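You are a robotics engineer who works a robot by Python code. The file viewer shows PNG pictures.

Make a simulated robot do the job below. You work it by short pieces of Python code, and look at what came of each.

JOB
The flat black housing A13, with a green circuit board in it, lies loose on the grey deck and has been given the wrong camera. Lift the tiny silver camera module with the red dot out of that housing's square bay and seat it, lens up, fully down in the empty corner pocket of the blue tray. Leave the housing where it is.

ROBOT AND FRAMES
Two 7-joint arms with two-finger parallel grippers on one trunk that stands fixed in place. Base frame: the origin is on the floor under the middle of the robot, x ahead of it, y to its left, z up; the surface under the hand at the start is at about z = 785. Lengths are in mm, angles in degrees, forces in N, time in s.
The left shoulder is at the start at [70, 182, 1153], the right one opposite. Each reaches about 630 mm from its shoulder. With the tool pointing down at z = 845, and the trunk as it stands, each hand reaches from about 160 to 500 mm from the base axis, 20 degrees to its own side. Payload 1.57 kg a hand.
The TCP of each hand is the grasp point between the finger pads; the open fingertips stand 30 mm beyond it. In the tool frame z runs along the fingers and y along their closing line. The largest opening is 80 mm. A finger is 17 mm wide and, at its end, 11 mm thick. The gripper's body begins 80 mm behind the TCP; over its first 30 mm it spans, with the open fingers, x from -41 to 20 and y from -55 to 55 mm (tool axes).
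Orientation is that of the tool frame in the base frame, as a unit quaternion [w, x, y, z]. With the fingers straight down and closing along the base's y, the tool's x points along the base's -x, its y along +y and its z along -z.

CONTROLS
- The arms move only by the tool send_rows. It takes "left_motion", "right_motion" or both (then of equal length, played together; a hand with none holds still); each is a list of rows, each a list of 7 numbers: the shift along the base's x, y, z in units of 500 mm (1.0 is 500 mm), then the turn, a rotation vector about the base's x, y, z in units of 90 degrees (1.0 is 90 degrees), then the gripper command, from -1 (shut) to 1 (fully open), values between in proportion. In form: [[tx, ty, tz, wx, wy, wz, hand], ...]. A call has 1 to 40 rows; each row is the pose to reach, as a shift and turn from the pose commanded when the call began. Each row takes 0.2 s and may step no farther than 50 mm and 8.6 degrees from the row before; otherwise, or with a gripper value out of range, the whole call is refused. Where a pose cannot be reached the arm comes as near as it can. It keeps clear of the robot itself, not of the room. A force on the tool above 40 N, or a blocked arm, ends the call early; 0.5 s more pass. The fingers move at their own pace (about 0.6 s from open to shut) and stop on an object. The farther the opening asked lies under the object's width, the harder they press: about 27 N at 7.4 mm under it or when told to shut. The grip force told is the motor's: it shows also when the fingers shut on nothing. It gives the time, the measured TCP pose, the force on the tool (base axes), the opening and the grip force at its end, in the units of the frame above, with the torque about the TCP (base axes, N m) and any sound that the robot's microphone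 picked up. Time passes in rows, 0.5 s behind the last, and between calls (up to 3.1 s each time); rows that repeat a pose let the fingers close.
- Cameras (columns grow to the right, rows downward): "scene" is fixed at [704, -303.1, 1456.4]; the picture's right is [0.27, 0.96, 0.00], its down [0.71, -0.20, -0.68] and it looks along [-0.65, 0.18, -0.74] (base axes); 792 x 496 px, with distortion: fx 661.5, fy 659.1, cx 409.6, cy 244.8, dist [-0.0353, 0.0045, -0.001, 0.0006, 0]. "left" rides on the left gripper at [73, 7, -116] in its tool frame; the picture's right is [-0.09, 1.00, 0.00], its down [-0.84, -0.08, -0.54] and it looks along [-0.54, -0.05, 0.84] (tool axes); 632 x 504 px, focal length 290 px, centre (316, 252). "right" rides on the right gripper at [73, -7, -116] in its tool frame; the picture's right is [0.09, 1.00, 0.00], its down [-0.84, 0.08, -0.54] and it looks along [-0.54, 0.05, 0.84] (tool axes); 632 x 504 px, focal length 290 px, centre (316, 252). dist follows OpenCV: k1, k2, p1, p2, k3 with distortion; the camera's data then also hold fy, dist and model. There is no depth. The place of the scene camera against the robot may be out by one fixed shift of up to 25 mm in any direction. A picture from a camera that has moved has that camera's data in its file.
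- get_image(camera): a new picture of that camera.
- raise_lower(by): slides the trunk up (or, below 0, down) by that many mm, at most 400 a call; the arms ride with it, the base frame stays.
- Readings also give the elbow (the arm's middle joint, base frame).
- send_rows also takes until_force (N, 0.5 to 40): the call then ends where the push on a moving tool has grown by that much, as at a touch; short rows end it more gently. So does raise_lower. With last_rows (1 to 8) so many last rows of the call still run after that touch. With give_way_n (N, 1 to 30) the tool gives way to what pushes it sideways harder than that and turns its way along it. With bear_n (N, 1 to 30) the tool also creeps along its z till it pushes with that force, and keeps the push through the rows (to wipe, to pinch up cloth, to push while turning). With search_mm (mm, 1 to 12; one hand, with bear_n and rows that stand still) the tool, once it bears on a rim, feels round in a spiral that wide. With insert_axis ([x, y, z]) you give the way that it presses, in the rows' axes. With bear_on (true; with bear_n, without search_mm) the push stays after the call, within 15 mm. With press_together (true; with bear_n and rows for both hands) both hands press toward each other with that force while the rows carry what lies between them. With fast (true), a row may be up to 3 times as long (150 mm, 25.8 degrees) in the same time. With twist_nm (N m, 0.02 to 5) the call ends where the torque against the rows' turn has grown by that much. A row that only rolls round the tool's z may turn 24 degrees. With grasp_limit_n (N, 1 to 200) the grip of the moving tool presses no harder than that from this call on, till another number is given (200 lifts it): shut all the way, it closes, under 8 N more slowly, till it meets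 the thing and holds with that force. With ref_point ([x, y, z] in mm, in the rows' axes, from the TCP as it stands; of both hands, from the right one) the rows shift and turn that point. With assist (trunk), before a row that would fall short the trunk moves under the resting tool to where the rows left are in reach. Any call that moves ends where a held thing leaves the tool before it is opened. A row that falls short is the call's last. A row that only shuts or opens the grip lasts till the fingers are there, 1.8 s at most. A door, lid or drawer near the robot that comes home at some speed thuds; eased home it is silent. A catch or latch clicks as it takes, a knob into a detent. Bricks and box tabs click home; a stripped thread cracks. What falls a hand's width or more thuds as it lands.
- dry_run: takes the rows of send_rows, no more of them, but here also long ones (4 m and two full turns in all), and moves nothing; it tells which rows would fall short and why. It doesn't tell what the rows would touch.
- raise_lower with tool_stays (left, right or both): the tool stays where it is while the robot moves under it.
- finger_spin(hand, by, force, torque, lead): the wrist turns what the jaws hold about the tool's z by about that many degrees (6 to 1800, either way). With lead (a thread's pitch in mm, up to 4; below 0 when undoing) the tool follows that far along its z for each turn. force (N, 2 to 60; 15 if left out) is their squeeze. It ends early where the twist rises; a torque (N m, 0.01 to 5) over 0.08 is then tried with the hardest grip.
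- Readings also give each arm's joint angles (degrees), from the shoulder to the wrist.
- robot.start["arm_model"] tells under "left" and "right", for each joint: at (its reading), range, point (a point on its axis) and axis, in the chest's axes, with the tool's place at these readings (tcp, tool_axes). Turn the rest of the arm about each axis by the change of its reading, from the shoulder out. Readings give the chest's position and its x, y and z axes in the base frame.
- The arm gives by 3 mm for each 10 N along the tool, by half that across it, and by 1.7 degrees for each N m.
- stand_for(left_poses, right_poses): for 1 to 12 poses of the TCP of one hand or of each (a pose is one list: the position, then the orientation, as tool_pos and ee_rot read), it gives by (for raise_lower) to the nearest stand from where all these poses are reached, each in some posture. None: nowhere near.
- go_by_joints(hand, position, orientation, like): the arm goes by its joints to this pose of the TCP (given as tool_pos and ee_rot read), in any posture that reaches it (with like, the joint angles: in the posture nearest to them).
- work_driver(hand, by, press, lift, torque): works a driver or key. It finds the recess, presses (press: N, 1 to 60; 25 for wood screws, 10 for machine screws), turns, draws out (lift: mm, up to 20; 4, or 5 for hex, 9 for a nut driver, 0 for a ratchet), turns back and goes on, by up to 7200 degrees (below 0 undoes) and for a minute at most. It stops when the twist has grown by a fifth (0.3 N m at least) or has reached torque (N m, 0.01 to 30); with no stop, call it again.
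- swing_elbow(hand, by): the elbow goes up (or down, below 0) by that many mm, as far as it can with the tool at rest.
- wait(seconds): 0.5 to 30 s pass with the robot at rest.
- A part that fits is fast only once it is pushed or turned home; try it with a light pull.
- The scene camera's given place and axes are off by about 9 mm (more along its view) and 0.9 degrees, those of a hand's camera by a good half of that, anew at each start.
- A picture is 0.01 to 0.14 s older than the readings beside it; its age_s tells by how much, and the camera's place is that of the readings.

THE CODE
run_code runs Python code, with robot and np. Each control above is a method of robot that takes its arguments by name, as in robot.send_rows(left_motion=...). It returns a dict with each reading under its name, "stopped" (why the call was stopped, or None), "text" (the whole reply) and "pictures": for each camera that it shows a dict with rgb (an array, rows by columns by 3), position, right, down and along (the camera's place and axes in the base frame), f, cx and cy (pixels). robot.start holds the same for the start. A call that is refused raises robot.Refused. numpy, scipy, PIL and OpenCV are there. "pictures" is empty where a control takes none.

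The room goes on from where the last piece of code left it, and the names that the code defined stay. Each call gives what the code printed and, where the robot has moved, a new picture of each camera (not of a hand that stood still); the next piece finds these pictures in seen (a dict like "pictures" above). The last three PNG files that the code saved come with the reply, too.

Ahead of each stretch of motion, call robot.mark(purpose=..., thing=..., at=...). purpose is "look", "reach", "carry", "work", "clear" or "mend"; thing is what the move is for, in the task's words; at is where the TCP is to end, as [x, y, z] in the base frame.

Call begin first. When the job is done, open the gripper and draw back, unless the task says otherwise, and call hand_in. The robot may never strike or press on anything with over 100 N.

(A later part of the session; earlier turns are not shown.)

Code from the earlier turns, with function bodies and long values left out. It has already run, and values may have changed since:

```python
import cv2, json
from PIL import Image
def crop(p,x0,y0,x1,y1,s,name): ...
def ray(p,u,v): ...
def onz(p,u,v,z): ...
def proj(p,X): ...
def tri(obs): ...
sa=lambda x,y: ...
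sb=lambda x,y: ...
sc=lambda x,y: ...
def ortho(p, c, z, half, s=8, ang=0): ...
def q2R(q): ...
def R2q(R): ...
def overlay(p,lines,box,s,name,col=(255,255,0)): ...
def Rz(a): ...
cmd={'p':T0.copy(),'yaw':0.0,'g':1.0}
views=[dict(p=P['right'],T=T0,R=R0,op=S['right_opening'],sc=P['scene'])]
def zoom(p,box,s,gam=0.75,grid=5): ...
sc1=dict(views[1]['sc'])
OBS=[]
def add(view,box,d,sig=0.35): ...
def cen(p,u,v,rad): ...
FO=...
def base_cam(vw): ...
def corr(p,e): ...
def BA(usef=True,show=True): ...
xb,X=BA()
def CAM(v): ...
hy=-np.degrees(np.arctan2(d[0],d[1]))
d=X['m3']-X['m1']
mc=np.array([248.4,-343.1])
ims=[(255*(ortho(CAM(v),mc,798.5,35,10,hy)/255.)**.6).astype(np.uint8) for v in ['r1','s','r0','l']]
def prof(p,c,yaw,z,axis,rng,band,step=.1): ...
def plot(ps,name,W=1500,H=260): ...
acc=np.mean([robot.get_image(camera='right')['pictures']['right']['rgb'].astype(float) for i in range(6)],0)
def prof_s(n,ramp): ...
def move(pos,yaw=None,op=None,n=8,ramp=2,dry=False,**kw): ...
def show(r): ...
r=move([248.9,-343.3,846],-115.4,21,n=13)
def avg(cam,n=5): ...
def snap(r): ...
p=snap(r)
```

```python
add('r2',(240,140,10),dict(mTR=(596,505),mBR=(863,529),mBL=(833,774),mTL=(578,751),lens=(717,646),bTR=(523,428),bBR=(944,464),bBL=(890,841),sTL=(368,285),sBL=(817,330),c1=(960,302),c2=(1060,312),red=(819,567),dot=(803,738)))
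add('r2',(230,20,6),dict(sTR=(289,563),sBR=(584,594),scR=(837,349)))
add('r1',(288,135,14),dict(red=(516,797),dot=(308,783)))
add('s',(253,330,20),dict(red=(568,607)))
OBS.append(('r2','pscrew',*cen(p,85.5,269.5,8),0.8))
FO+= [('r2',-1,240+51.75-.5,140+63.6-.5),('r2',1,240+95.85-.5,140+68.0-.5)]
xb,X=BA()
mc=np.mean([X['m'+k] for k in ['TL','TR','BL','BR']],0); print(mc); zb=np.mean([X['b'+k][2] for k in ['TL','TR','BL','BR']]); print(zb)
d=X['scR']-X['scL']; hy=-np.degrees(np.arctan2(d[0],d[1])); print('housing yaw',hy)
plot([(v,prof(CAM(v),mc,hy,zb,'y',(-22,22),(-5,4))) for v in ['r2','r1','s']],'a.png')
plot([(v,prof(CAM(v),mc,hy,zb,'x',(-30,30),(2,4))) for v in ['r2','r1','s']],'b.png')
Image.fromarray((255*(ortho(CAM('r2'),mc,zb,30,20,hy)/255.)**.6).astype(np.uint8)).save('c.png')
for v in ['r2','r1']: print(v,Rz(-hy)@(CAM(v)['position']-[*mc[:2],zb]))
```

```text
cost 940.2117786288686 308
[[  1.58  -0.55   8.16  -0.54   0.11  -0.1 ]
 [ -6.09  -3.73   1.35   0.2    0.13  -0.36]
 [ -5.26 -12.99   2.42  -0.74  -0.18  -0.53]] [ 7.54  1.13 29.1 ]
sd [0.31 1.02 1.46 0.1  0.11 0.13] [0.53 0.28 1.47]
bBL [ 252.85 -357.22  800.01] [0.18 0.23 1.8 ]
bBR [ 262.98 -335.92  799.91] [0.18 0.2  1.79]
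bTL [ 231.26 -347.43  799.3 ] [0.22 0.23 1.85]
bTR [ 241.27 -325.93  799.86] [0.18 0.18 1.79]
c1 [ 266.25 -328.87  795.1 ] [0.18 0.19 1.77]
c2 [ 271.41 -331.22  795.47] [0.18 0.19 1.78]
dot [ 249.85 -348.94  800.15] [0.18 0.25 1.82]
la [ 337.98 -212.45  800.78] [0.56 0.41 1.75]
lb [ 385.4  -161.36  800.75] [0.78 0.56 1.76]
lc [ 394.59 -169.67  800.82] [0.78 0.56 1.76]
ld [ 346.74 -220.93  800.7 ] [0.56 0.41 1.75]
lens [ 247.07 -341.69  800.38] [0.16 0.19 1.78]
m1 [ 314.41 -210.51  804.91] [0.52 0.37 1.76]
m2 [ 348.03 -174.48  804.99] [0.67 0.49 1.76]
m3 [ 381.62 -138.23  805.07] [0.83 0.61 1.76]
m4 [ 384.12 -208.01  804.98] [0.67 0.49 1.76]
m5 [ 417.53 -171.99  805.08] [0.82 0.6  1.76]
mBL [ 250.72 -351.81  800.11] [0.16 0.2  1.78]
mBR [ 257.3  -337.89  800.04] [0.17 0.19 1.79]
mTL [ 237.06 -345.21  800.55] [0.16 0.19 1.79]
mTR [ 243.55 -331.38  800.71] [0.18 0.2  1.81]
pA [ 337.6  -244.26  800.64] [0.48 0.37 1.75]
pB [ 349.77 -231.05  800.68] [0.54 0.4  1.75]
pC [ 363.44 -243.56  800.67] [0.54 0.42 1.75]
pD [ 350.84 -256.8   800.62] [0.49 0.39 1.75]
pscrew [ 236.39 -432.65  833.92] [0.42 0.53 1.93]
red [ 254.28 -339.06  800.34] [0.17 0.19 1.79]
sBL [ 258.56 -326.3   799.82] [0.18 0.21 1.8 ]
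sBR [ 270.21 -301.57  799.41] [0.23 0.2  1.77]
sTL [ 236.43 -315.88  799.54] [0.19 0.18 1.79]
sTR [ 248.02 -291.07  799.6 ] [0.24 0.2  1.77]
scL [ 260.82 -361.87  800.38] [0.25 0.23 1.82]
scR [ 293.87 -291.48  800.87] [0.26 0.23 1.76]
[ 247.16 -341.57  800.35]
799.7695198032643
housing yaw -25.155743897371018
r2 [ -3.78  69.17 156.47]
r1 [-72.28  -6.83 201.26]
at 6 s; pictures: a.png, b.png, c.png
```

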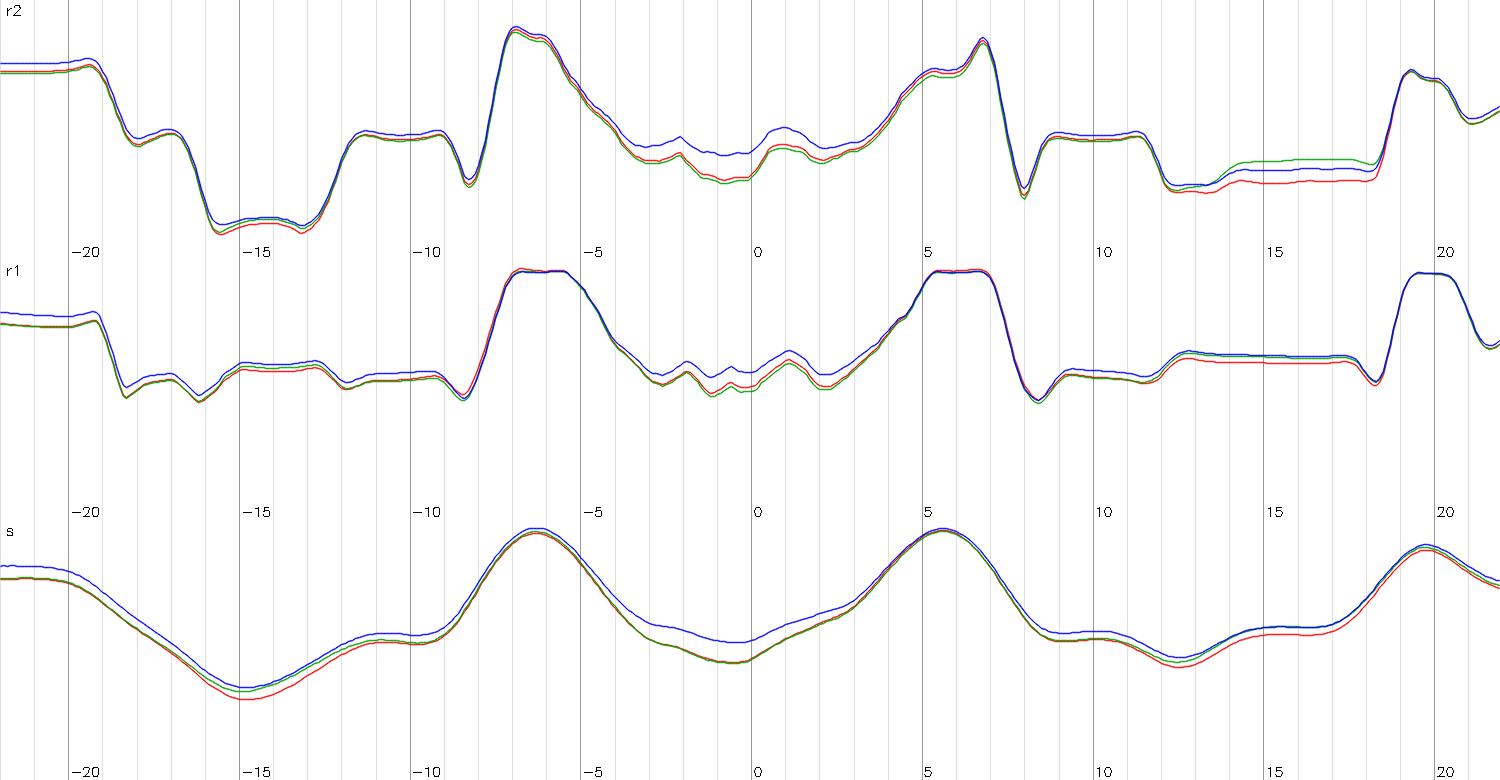

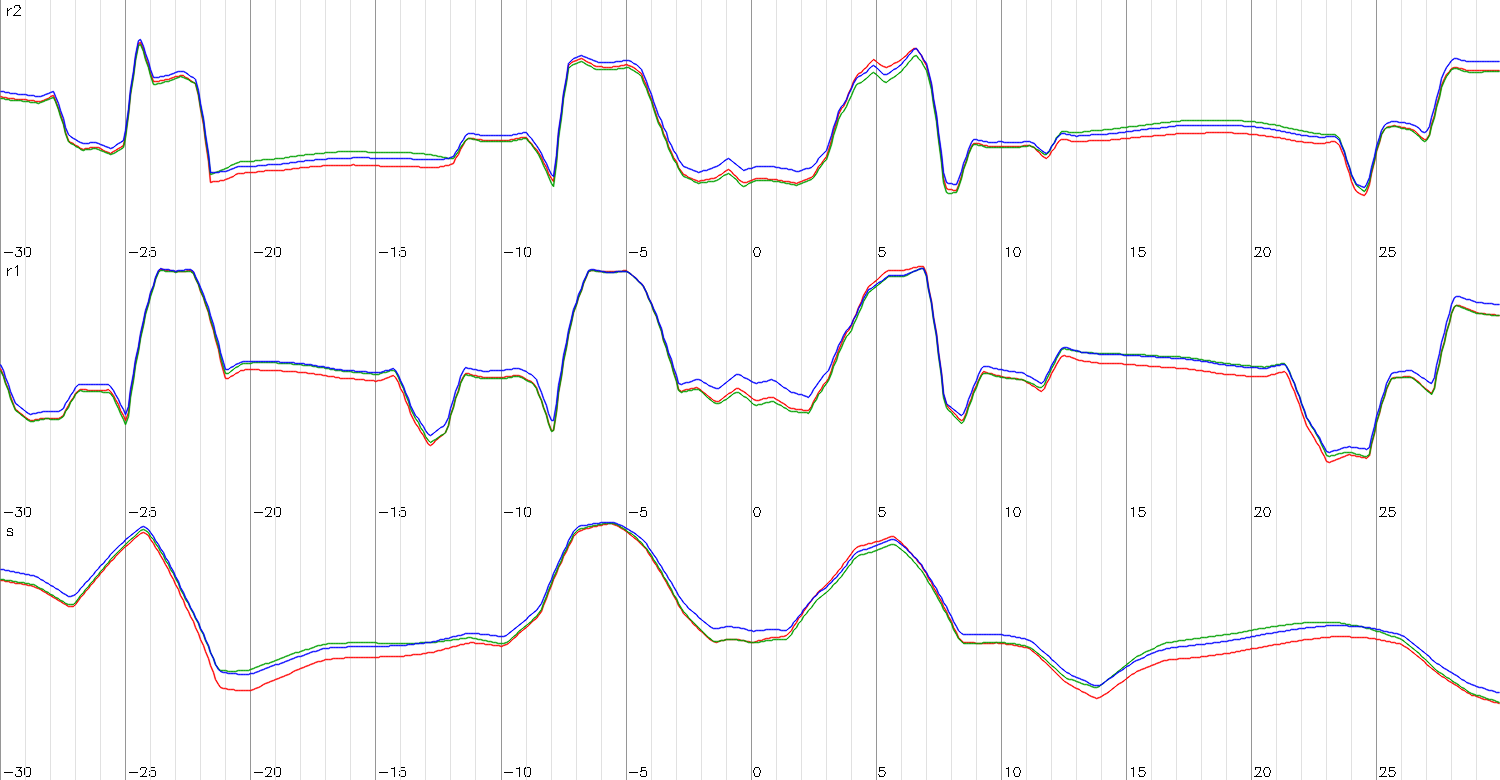

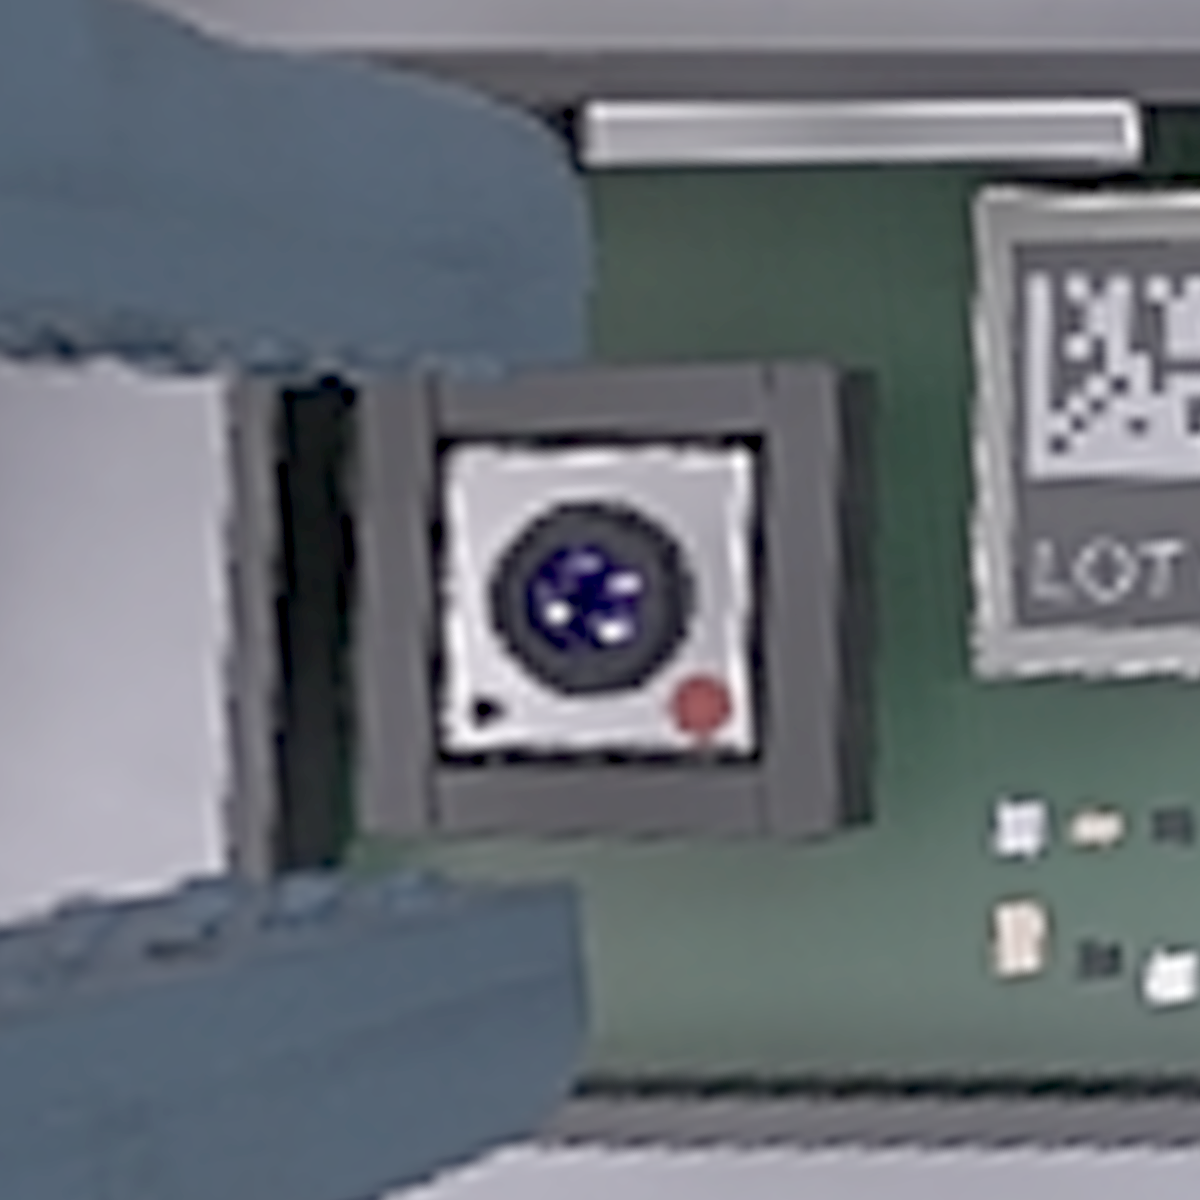

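```python
OBS[:]=[o for o in OBS if not(o[0]=='r2' and o[1]=='pscrew')]
xb,X=BA()
mc=np.mean([X['m'+k] for k in ['TL','TR','BL','BR']],0); print(mc); bc=np.mean([X['b'+k] for k in ['TL','TR','BL','BR']],0); zb=bc[2]; print(bc)
d=X['scR']-X['scL']; hy=-np.degrees(np.arctan2(d[0],d[1])); print('housing yaw',hy)
V=views[2]; print('module in tool',V['R'].T@(mc-V['T']))
def yawof(R): return np.degrees(np.arctan2(-R[0,1],R[1,1]))
print(yawof(V['R']),V['R'][:,2]*57.3)
L=[]
for sg in(-1,1):
    h=V['op']/2
    L.append([V['T']+V['R']@np.array(v) for v in [(8.5,sg*h,0),(8.5,sg*h,30),(-8.5,sg*h,30),(-8.5,sg*h,0)]])
    L.append([V['T']+V['R']@np.array(v) for v in [(8.5,sg*h,30),(8.5,sg*(h+11),30),(-8.5,sg*(h+11),30),(-8.5,sg*h,30)]])
overlay(dict(CAM('s'),rgb=V['sc']['rgb']),L,(245,315,310,380),16,'a.png')
overlay(CAM('r2'),L,(255,175,375,265),10,'b.png')
```

```text
cost 94.04539402016607 306
[[  1.55  -0.16   8.34  -0.45   0.12  -0.17]
 [ -6.25  -3.86   1.76   0.27   0.1   -0.43]
 [ -4.18 -14.01   3.61  -0.82  -0.28  -0.49]] [ 7.32  1.14 29.13]
sd [0.31 1.02 1.46 0.1  0.1  0.13] [0.53 0.28 1.47]
bBL [ 252.82 -357.23  800.32] [0.18 0.23 1.8 ]
bBR [ 262.89 -335.96  800.24] [0.18 0.2  1.79]
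bTL [ 231.25 -347.5   799.68] [0.21 0.23 1.85]
bTR [ 241.22 -326.01  800.19] [0.17 0.18 1.79]
c1 [ 266.15 -328.92  795.42] [0.18 0.19 1.78]
c2 [ 271.3  -331.26  795.79] [0.18 0.19 1.78]
dot [ 249.82 -348.96  800.47] [0.18 0.25 1.83]
la [ 337.7  -212.59  800.88] [0.55 0.41 1.76]
lb [ 384.98 -161.53  800.83] [0.76 0.55 1.76]
lc [ 394.17 -169.82  800.9 ] [0.76 0.56 1.76]
ld [ 346.45 -221.06  800.8 ] [0.55 0.41 1.75]
lens [ 247.03 -341.73  800.71] [0.16 0.19 1.79]
m1 [ 314.19 -210.66  804.97] [0.51 0.37 1.76]
m2 [ 347.72 -174.66  805.04] [0.65 0.49 1.76]
m3 [ 381.22 -138.43  805.11] [0.81 0.61 1.76]
m4 [ 383.76 -208.11  805.02] [0.65 0.48 1.76]
m5 [ 417.07 -172.11  805.11] [0.81 0.59 1.76]
mBL [ 250.68 -351.83  800.44] [0.16 0.2  1.79]
mBR [ 257.23 -337.93  800.37] [0.17 0.19 1.79]
mTL [ 237.04 -345.26  800.88] [0.16 0.19 1.79]
mTR [ 243.5  -331.45  801.04] [0.18 0.2  1.82]
pA [ 337.34 -244.36  800.74] [0.48 0.37 1.75]
pB [ 349.48 -231.16  800.77] [0.53 0.4  1.75]
pC [ 363.13 -243.63  800.77] [0.54 0.42 1.76]
pD [ 350.56 -256.88  800.72] [0.48 0.38 1.75]
pscrew [ 236.65 -432.45  835.08] [0.4  0.52 1.91]
red [ 254.22 -339.09  800.67] [0.17 0.19 1.79]
sBL [ 258.47 -326.36  800.15] [0.18 0.21 1.8 ]
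sBR [ 270.08 -301.67  799.69] [0.22 0.2  1.77]
sTL [ 236.38 -315.99  799.88] [0.18 0.18 1.79]
sTR [ 247.92 -291.21  799.89] [0.23 0.2  1.77]
scL [ 260.76 -361.87  800.77] [0.25 0.23 1.82]
scR [ 293.7  -291.57  801.1 ] [0.26 0.23 1.77]
[ 247.12 -341.62  800.68]
[ 247.05 -341.68  800.11]
housing yaw -25.10626340319598
module in tool [ 1.05 -1.38 46.32]
-115.00490885393684 [ -0.1   -0.06 -57.3 ]
at 6 s; pictures: a.png, b.png
```

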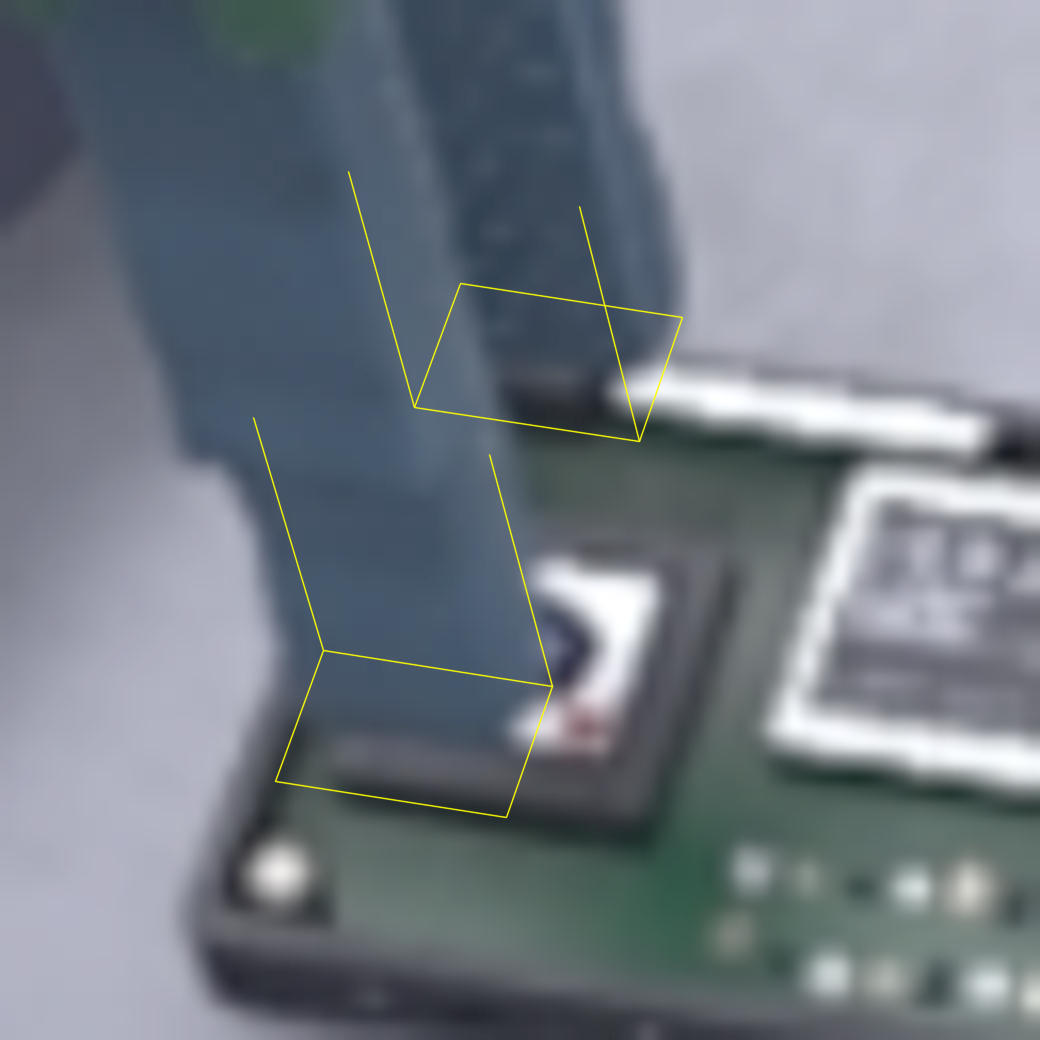

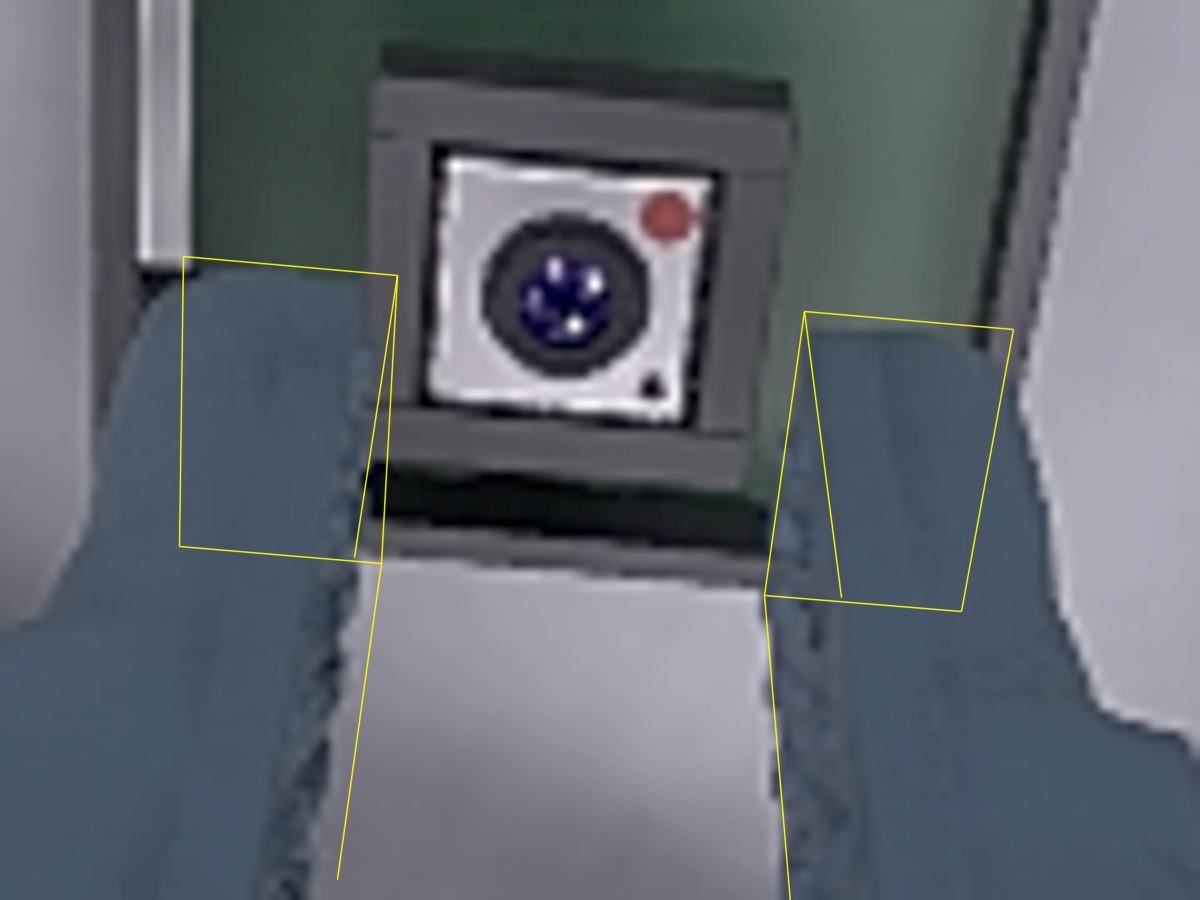

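```python
robot.mark(purpose='reach',thing='camera module with the red dot',at=[247.6,-341.8,830])
r=move(cmd['p']+[-0.4,1.3,-12.5],None,17.8,n=4,ramp=1,until_force=4)
p=snap(r)
def rel(i,name='a.png',z=None,c=None,yaw=None):
    im=(255*(ortho(CAM('r%d'%i),mc if c is None else c,zb if z is None else z,25,20,(hy if yaw is None else yaw)-90)/255.)**.6).astype(np.uint8)
    for k in range(0,51):
        for a,b in [((k*20,0),(k*20,20 if k%5==0 else 8)),((0,k*20),(20 if k%5==0 else 8,k*20))]: cv2.line(im,a,b,(255,255,0),1)
    Image.fromarray(im).save(name)
rel(3)
Image.fromarray(zoom(p,(255,175,375,265),10,0.6)).save('b.png')
```

```text
time_s: 7.2
right_tool_pos: [249.0, -341.3, 833.3]
right_ee_rot: [-0.002, 0.846, 0.534, 0.0]
right_wrist_force: [0.3, -1.1, -0.1]
right_ft_torque: [0.0, -0.04, 0.01]
right_opening: 18.0
right_finger_force: 0.0
right_joint angles: [23.0, 92.3, -55.4, 115.8, -103.2, 60.2, -36.7]
right_elbow: [86.1, -400.9, 1149.1]
right joints allow a turn about the tool's z of: [200.0, -130.0]
chest position: [2.2, -1.4, 1153.5]
view 3
at 7 s; pictures: scene, right, a.png, b.png
```

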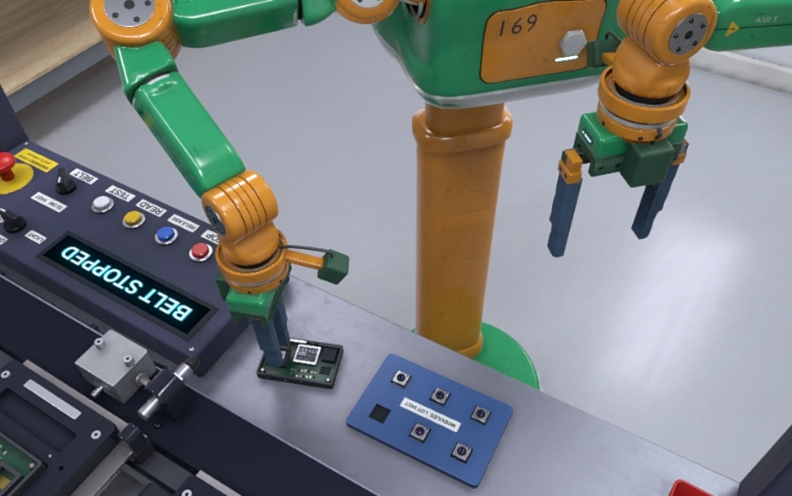

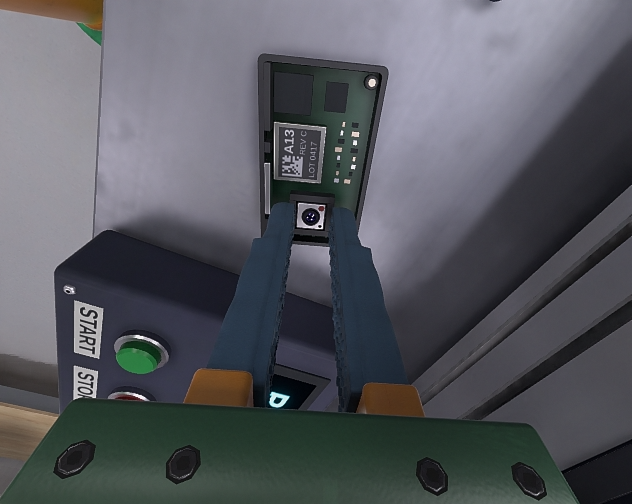

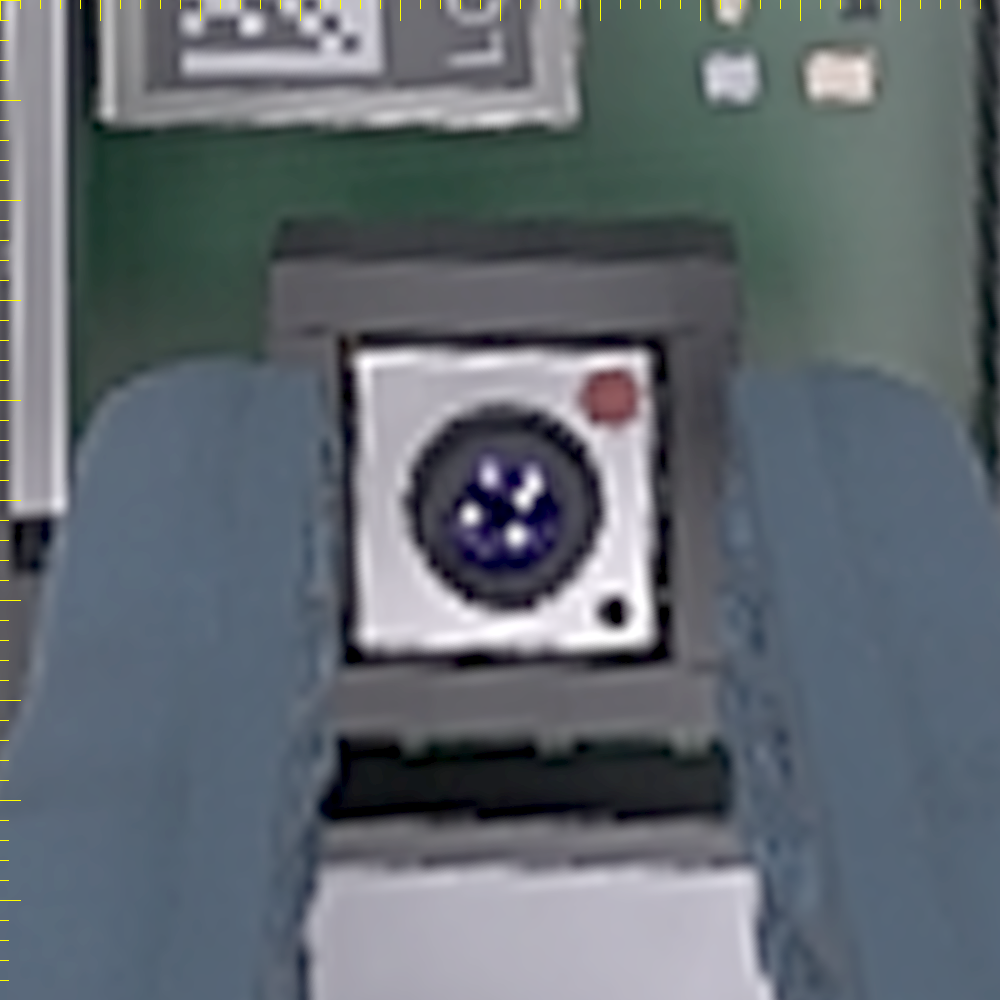

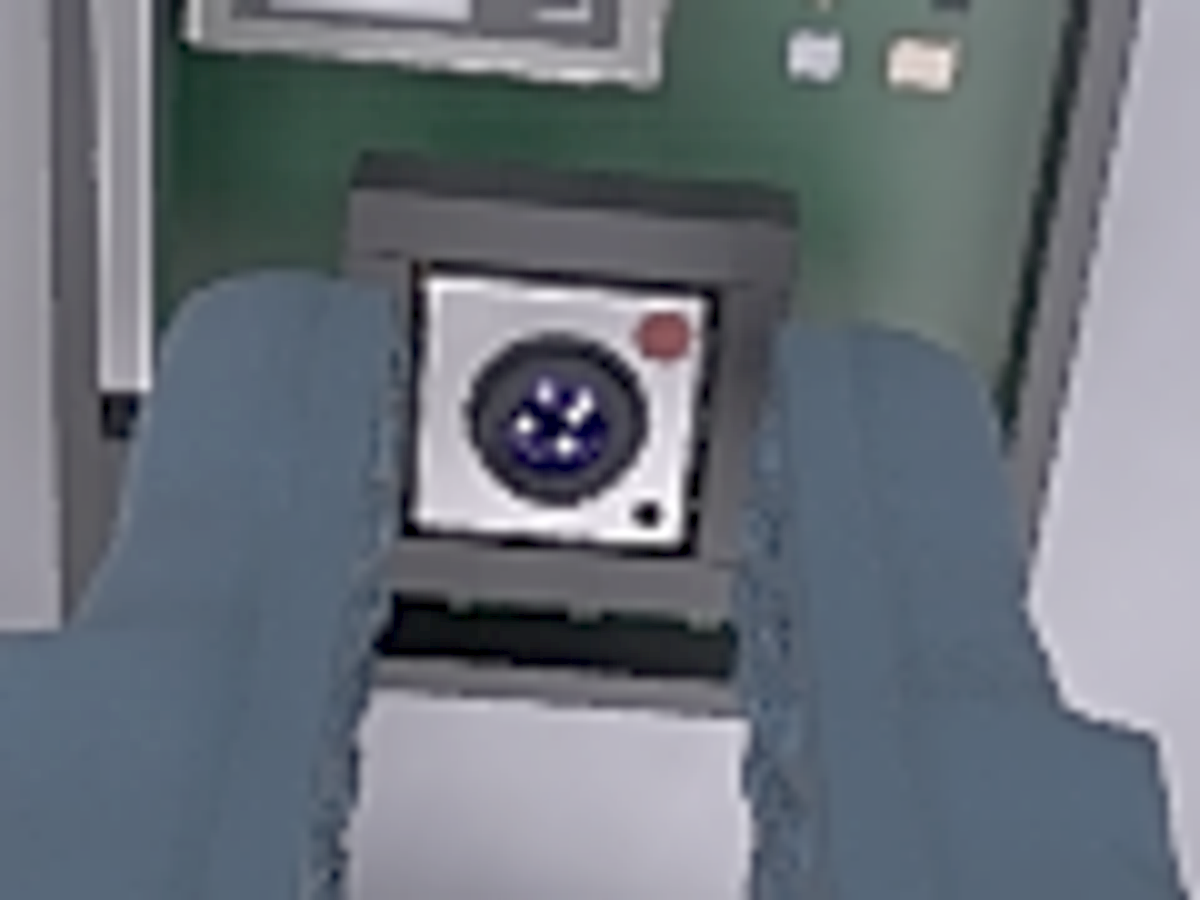

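```python
def rows_(lst,**kw):
    # lst: (dx,dy,dz,dyaw,opening)
    r=robot.send_rows(right_motion=[[float(a/500),float(b/500),float(c/500),0,0,float(w/90),float(o/40-1)] for a,b,c,w,o in lst],**kw); show(r); return r
r=rows_([(-1.2,-0.3,-0.5*i,0,17.8) for i in range(1,17)],until_force=3)
p=snap(r); rel(4)
Image.fromarray(zoom(views[-1]['sc'],(245,315,310,380),14,0.6)).save('b.png')
```

```text
time_s: 10.6
right_tool_pos: [249.0, -339.1, 827.6]
right_ee_rot: [-0.002, 0.846, 0.534, 0.0]
right_wrist_force: [0.1, 0.1, 0.1]
right_ft_torque: [0.0, 0.0, -0.01]
right_opening: 18.0
right_finger_force: 0.0
right_joint angles: [22.3, 91.7, -56.0, 115.4, -104.3, 59.1, -36.3]
right_elbow: [86.7, -400.5, 1145.2]
right joints allow a turn about the tool's z of: [200.0, -130.0]
chest position: [2.3, -1.4, 1153.5]
view 4
at 11 s; pictures: scene, right, a.png, b.png
```

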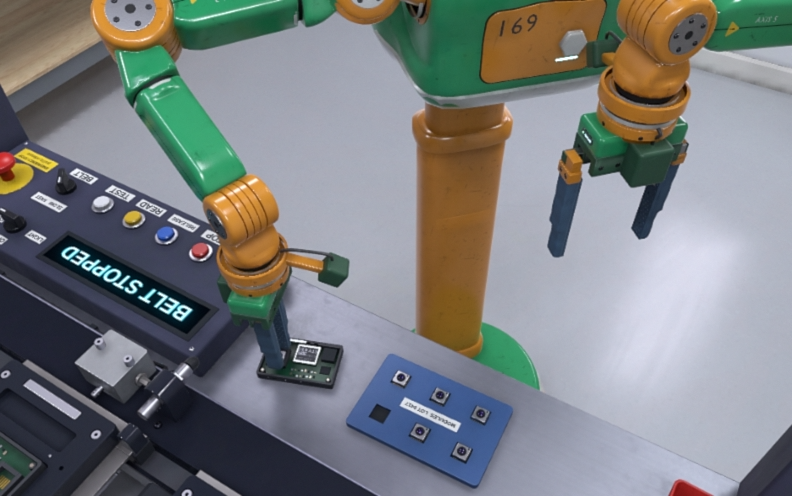

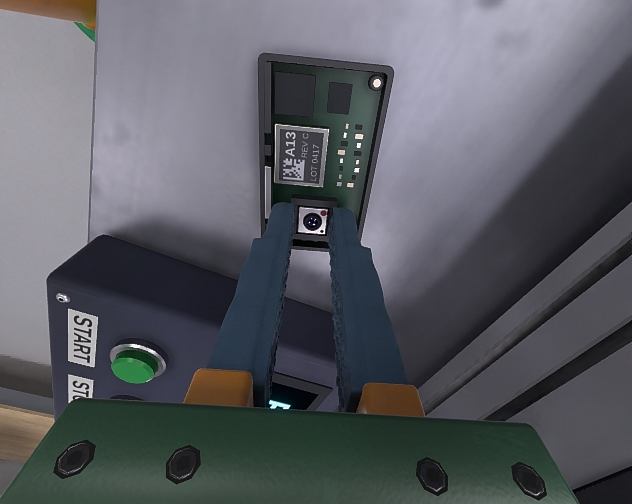

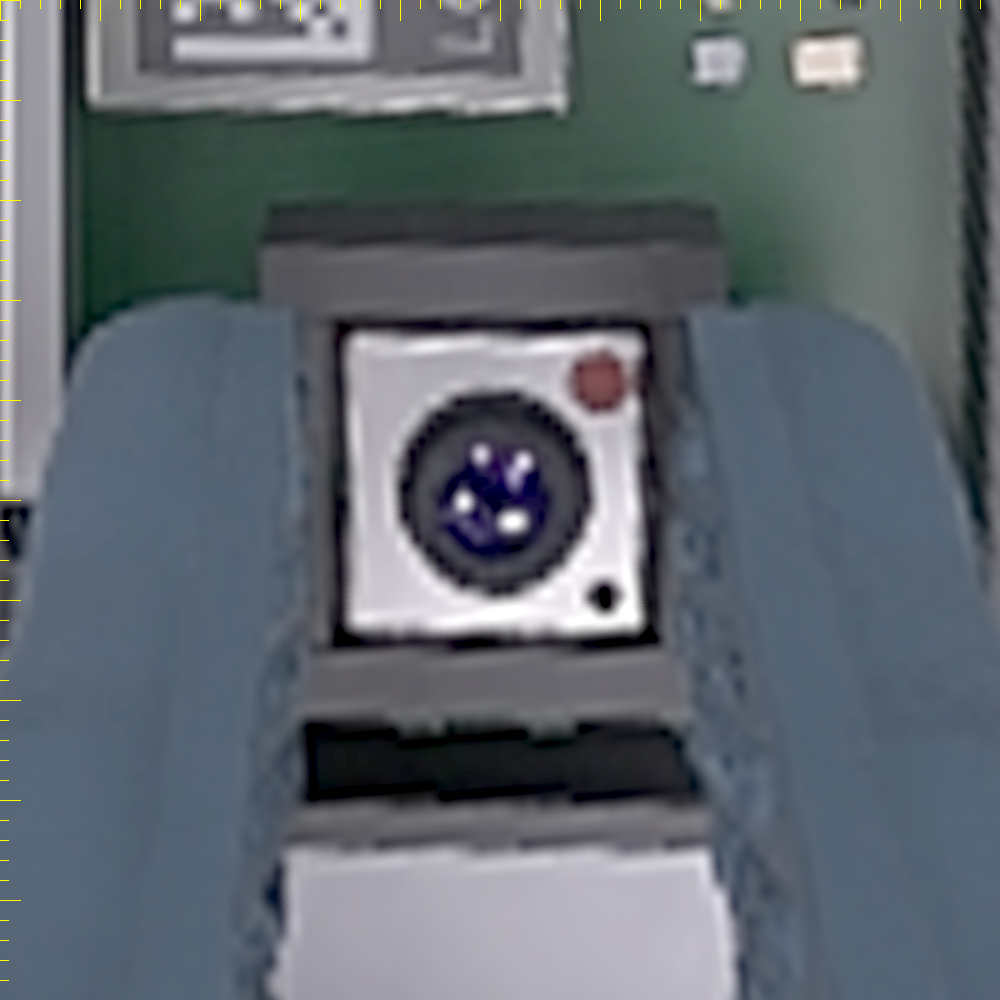

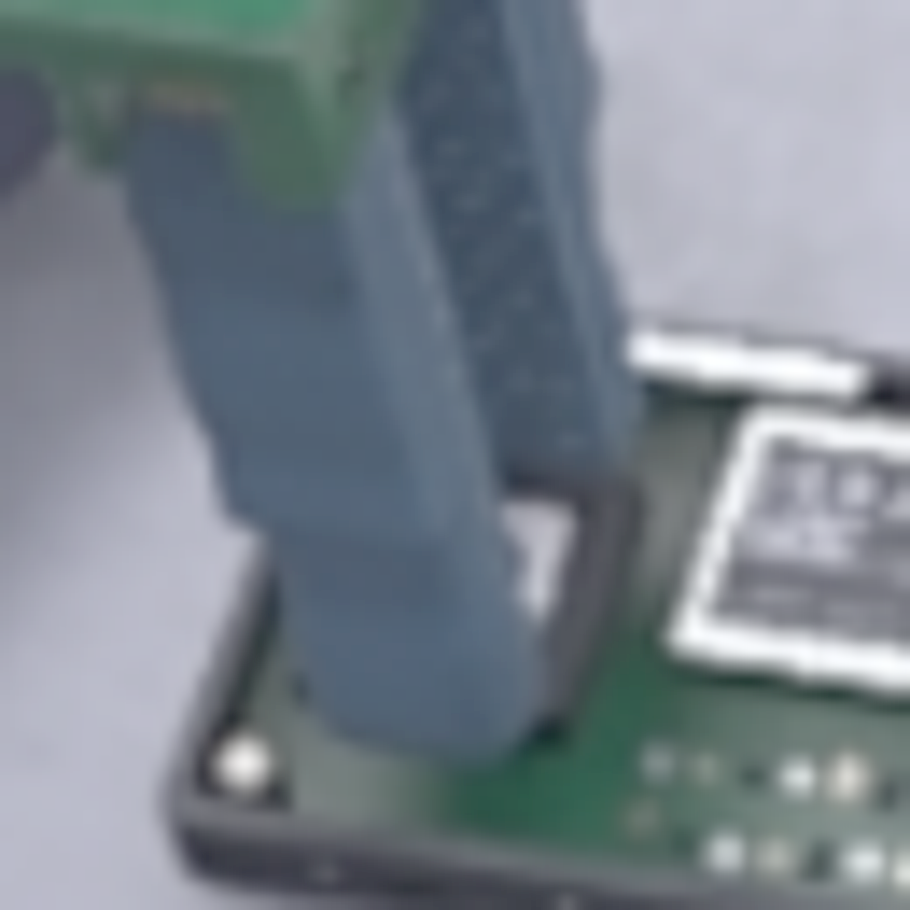

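```python
print(r['stopped']); print(r['text'])
Image.fromarray(zoom(p,(255,175,375,265),10,0.5)).save('b.png')
```

```text
None
time_s: 10.6
left_tool_pos: [329.5, -10.2, 1014.6]
left_ee_rot: [-0.002, -0.002, 1.0, 0.001]
left_wrist_force: [-0.1, -0.6, -0.3]
left_ft_torque: [0.02, 0.0, -0.01]
left_opening: 80.1
left_finger_force: 0.1
left_joint angles: [100.1, 7.3, -83.6, 90.2, 100.3, -97.6, 84.3]
left_elbow: [286.9, 186.1, 1190.8]
right_tool_pos: [249.0, -339.1, 827.6]
right_ee_rot: [-0.002, 0.846, 0.534, 0.0]
right_wrist_force: [0.1, 0.1, 0.1]
right_ft_torque: [0.0, 0.0, -0.01]
right_opening: 18.0
right_finger_force: 0.0
right_joint angles: [22.3, 91.7, -56.0, 115.4, -104.3, 59.1, -36.3]
right_elbow: [86.7, -400.5, 1145.2]
right joints allow a turn about the tool's z of: [200.0, -130.0]
trunk travel left (down, up): [-790.0, 150.0]
chest position: [2.3, -1.4, 1153.5]
chest axes: [[1.0, 0.0, -0.0021], [0.0, 1.0, 0.0019], [0.0021, -0.0019, 1.0]]
at 11 s; pictures: b.png
```

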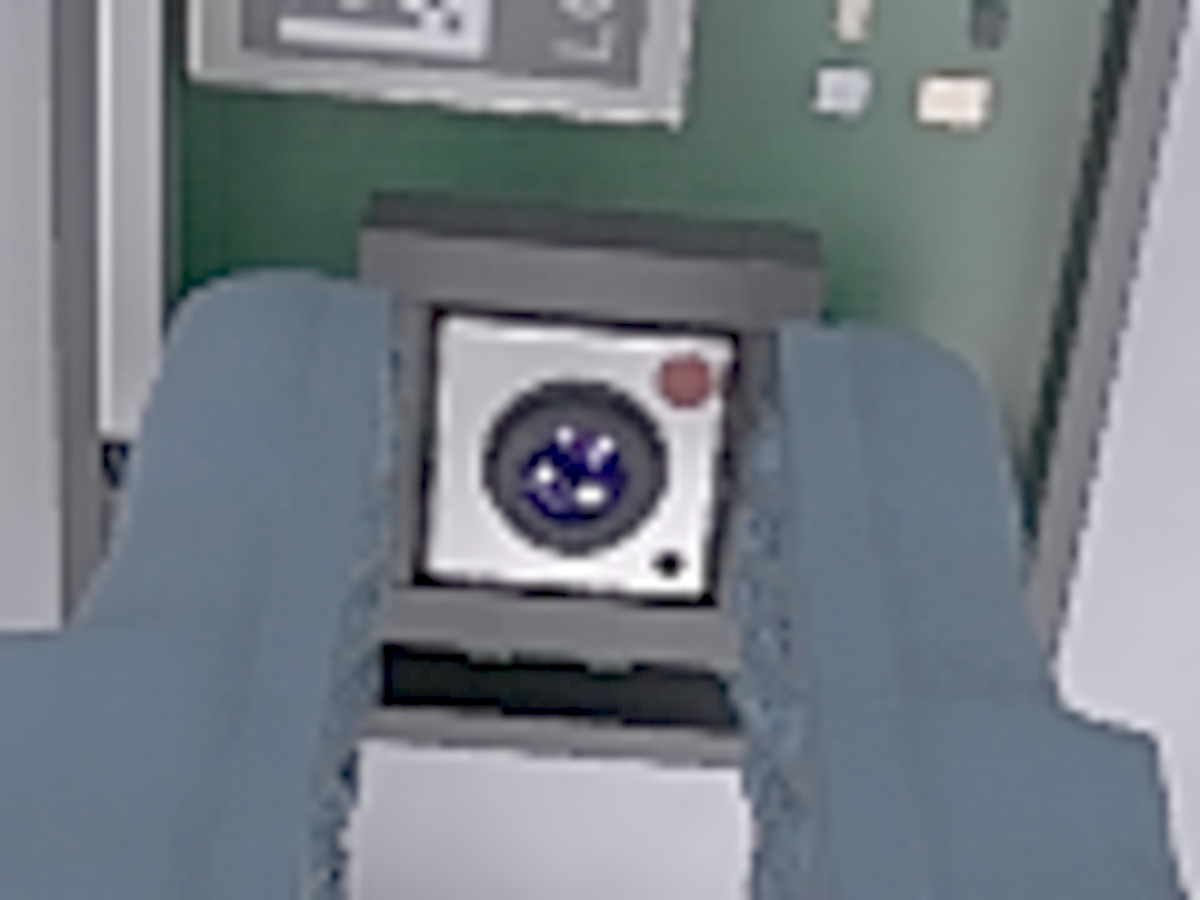

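```python
r=rows_([(-0.35,-0.8,-0.5*i,0,17.8) for i in range(1,13)],until_force=3)
print(r['stopped'])
p=snap(r); rel(5)
Image.fromarray(zoom(p,(255,175,375,265),10,0.5)).save('b.png')
```

```text
time_s: 11.9
right_tool_pos: [247.1, -341.9, 825.9]
right_ee_rot: [-0.002, 0.846, 0.534, 0.0]
right_wrist_force: [0.9, -1.0, 2.3]
right_ft_torque: [-0.06, -0.06, 0.02]
right_opening: 18.0
right_finger_force: 0.2
right_joint angles: [21.9, 91.6, -56.3, 115.1, -104.6, 58.5, -36.3]
right_elbow: [86.7, -400.5, 1145.2]
right joints allow a turn about the tool's z of: [200.0, -130.0]
chest position: [2.0, -1.2, 1153.5]
stopped in row 4 (right hand): the force on the tool changed by as much as was asked; the commanded pose now lies on the row's line, as far along as the tool got
stopped in row 4 (right hand): the force on the tool changed by as much as was asked; the commanded pose now lies on the row's line, as far along as the tool got
view 5
at 12 s; pictures: scene, a.png, b.png
```

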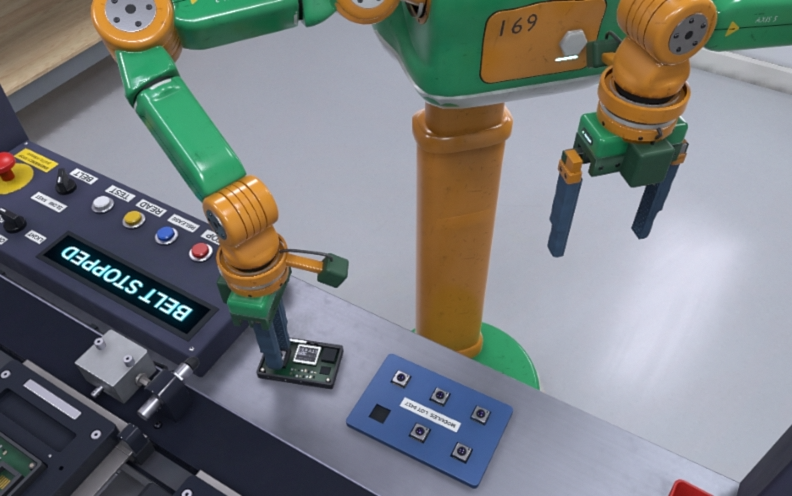

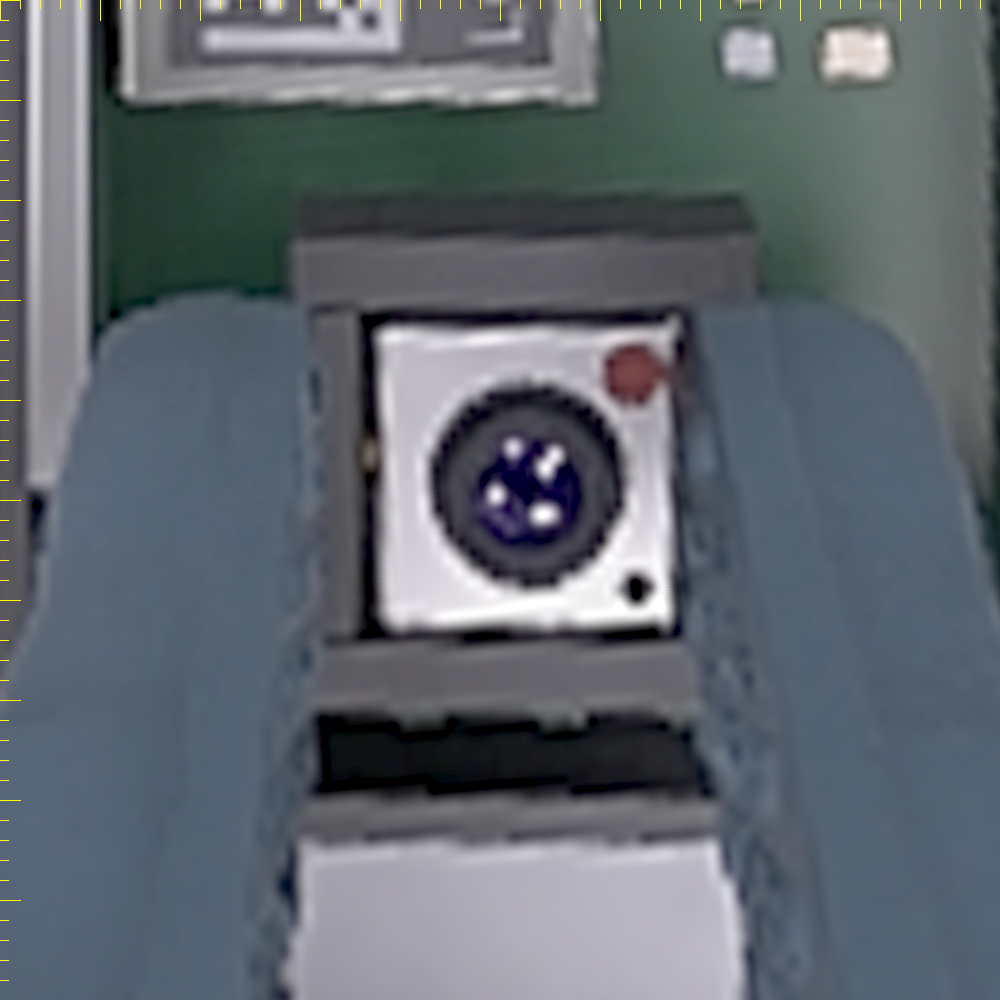

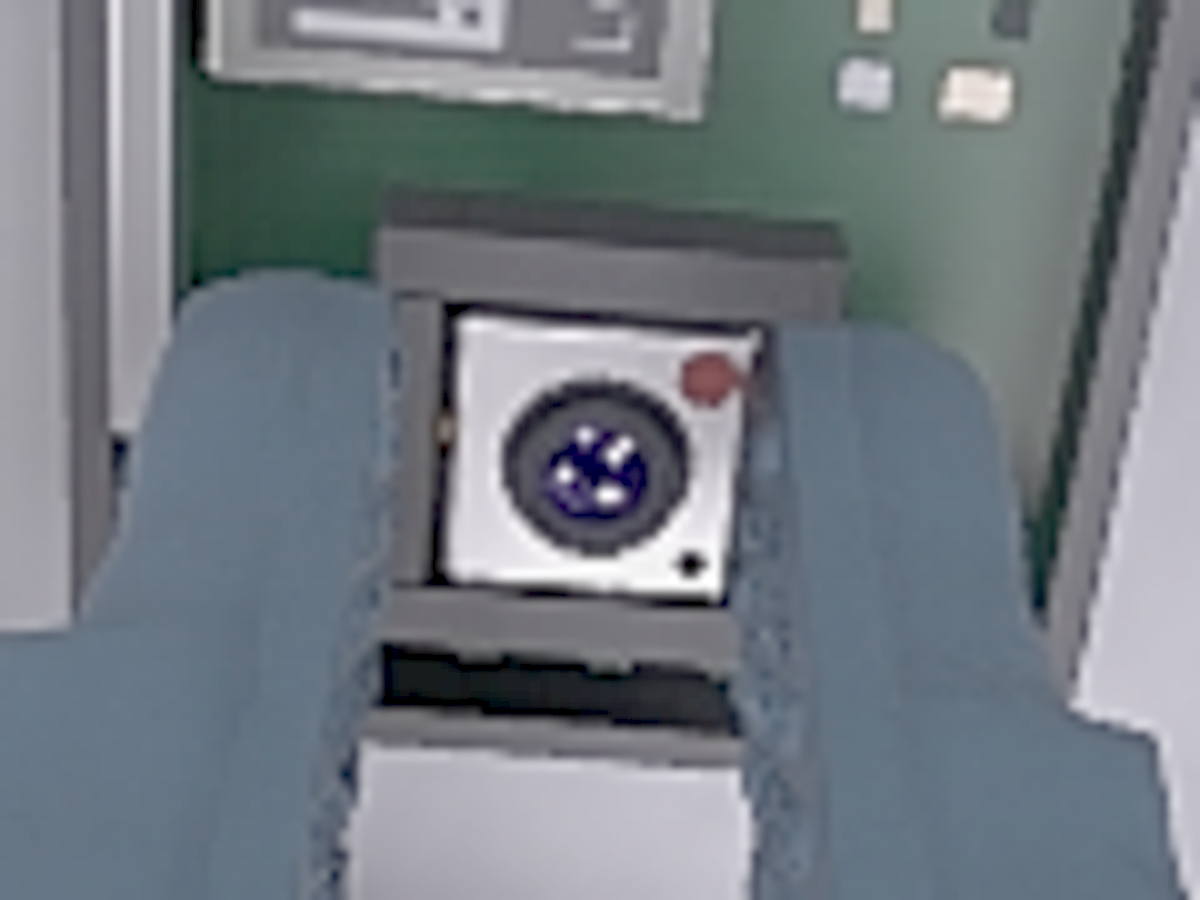

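```python
r=rows_([(0.7*s,-0.33*s,-0.2*s,0,0) for s in (0.4,0.8,1,1,1,1)],grasp_limit_n=4)
print(r['stopped'])
p=snap(r); rel(6)
Image.fromarray(zoom(p,(255,175,375,265),10,0.5)).save('b.png')
```

```text
time_s: 13.6
right_tool_pos: [247.5, -342.4, 825.9]
right_ee_rot: [-0.003, 0.846, 0.534, 0.0]
right_wrist_force: [0.0, 0.7, 1.1]
right_mean force: [0.01, 0.41, 1.77]
right_ft_torque: [0.02, -0.03, -0.01]
right_opening: 8.6
right_finger_force: 2.8
right_joint angles: [22.0, 91.6, -56.2, 114.8, -104.1, 58.5, -36.9]
right_elbow: [86.7, -400.5, 1145.2]
right joints allow a turn about the tool's z of: [210.0, -130.0]
chest position: [2.2, -1.1, 1153.5]
None
view 6
at 14 s; pictures: scene, right, a.png, b.png
```

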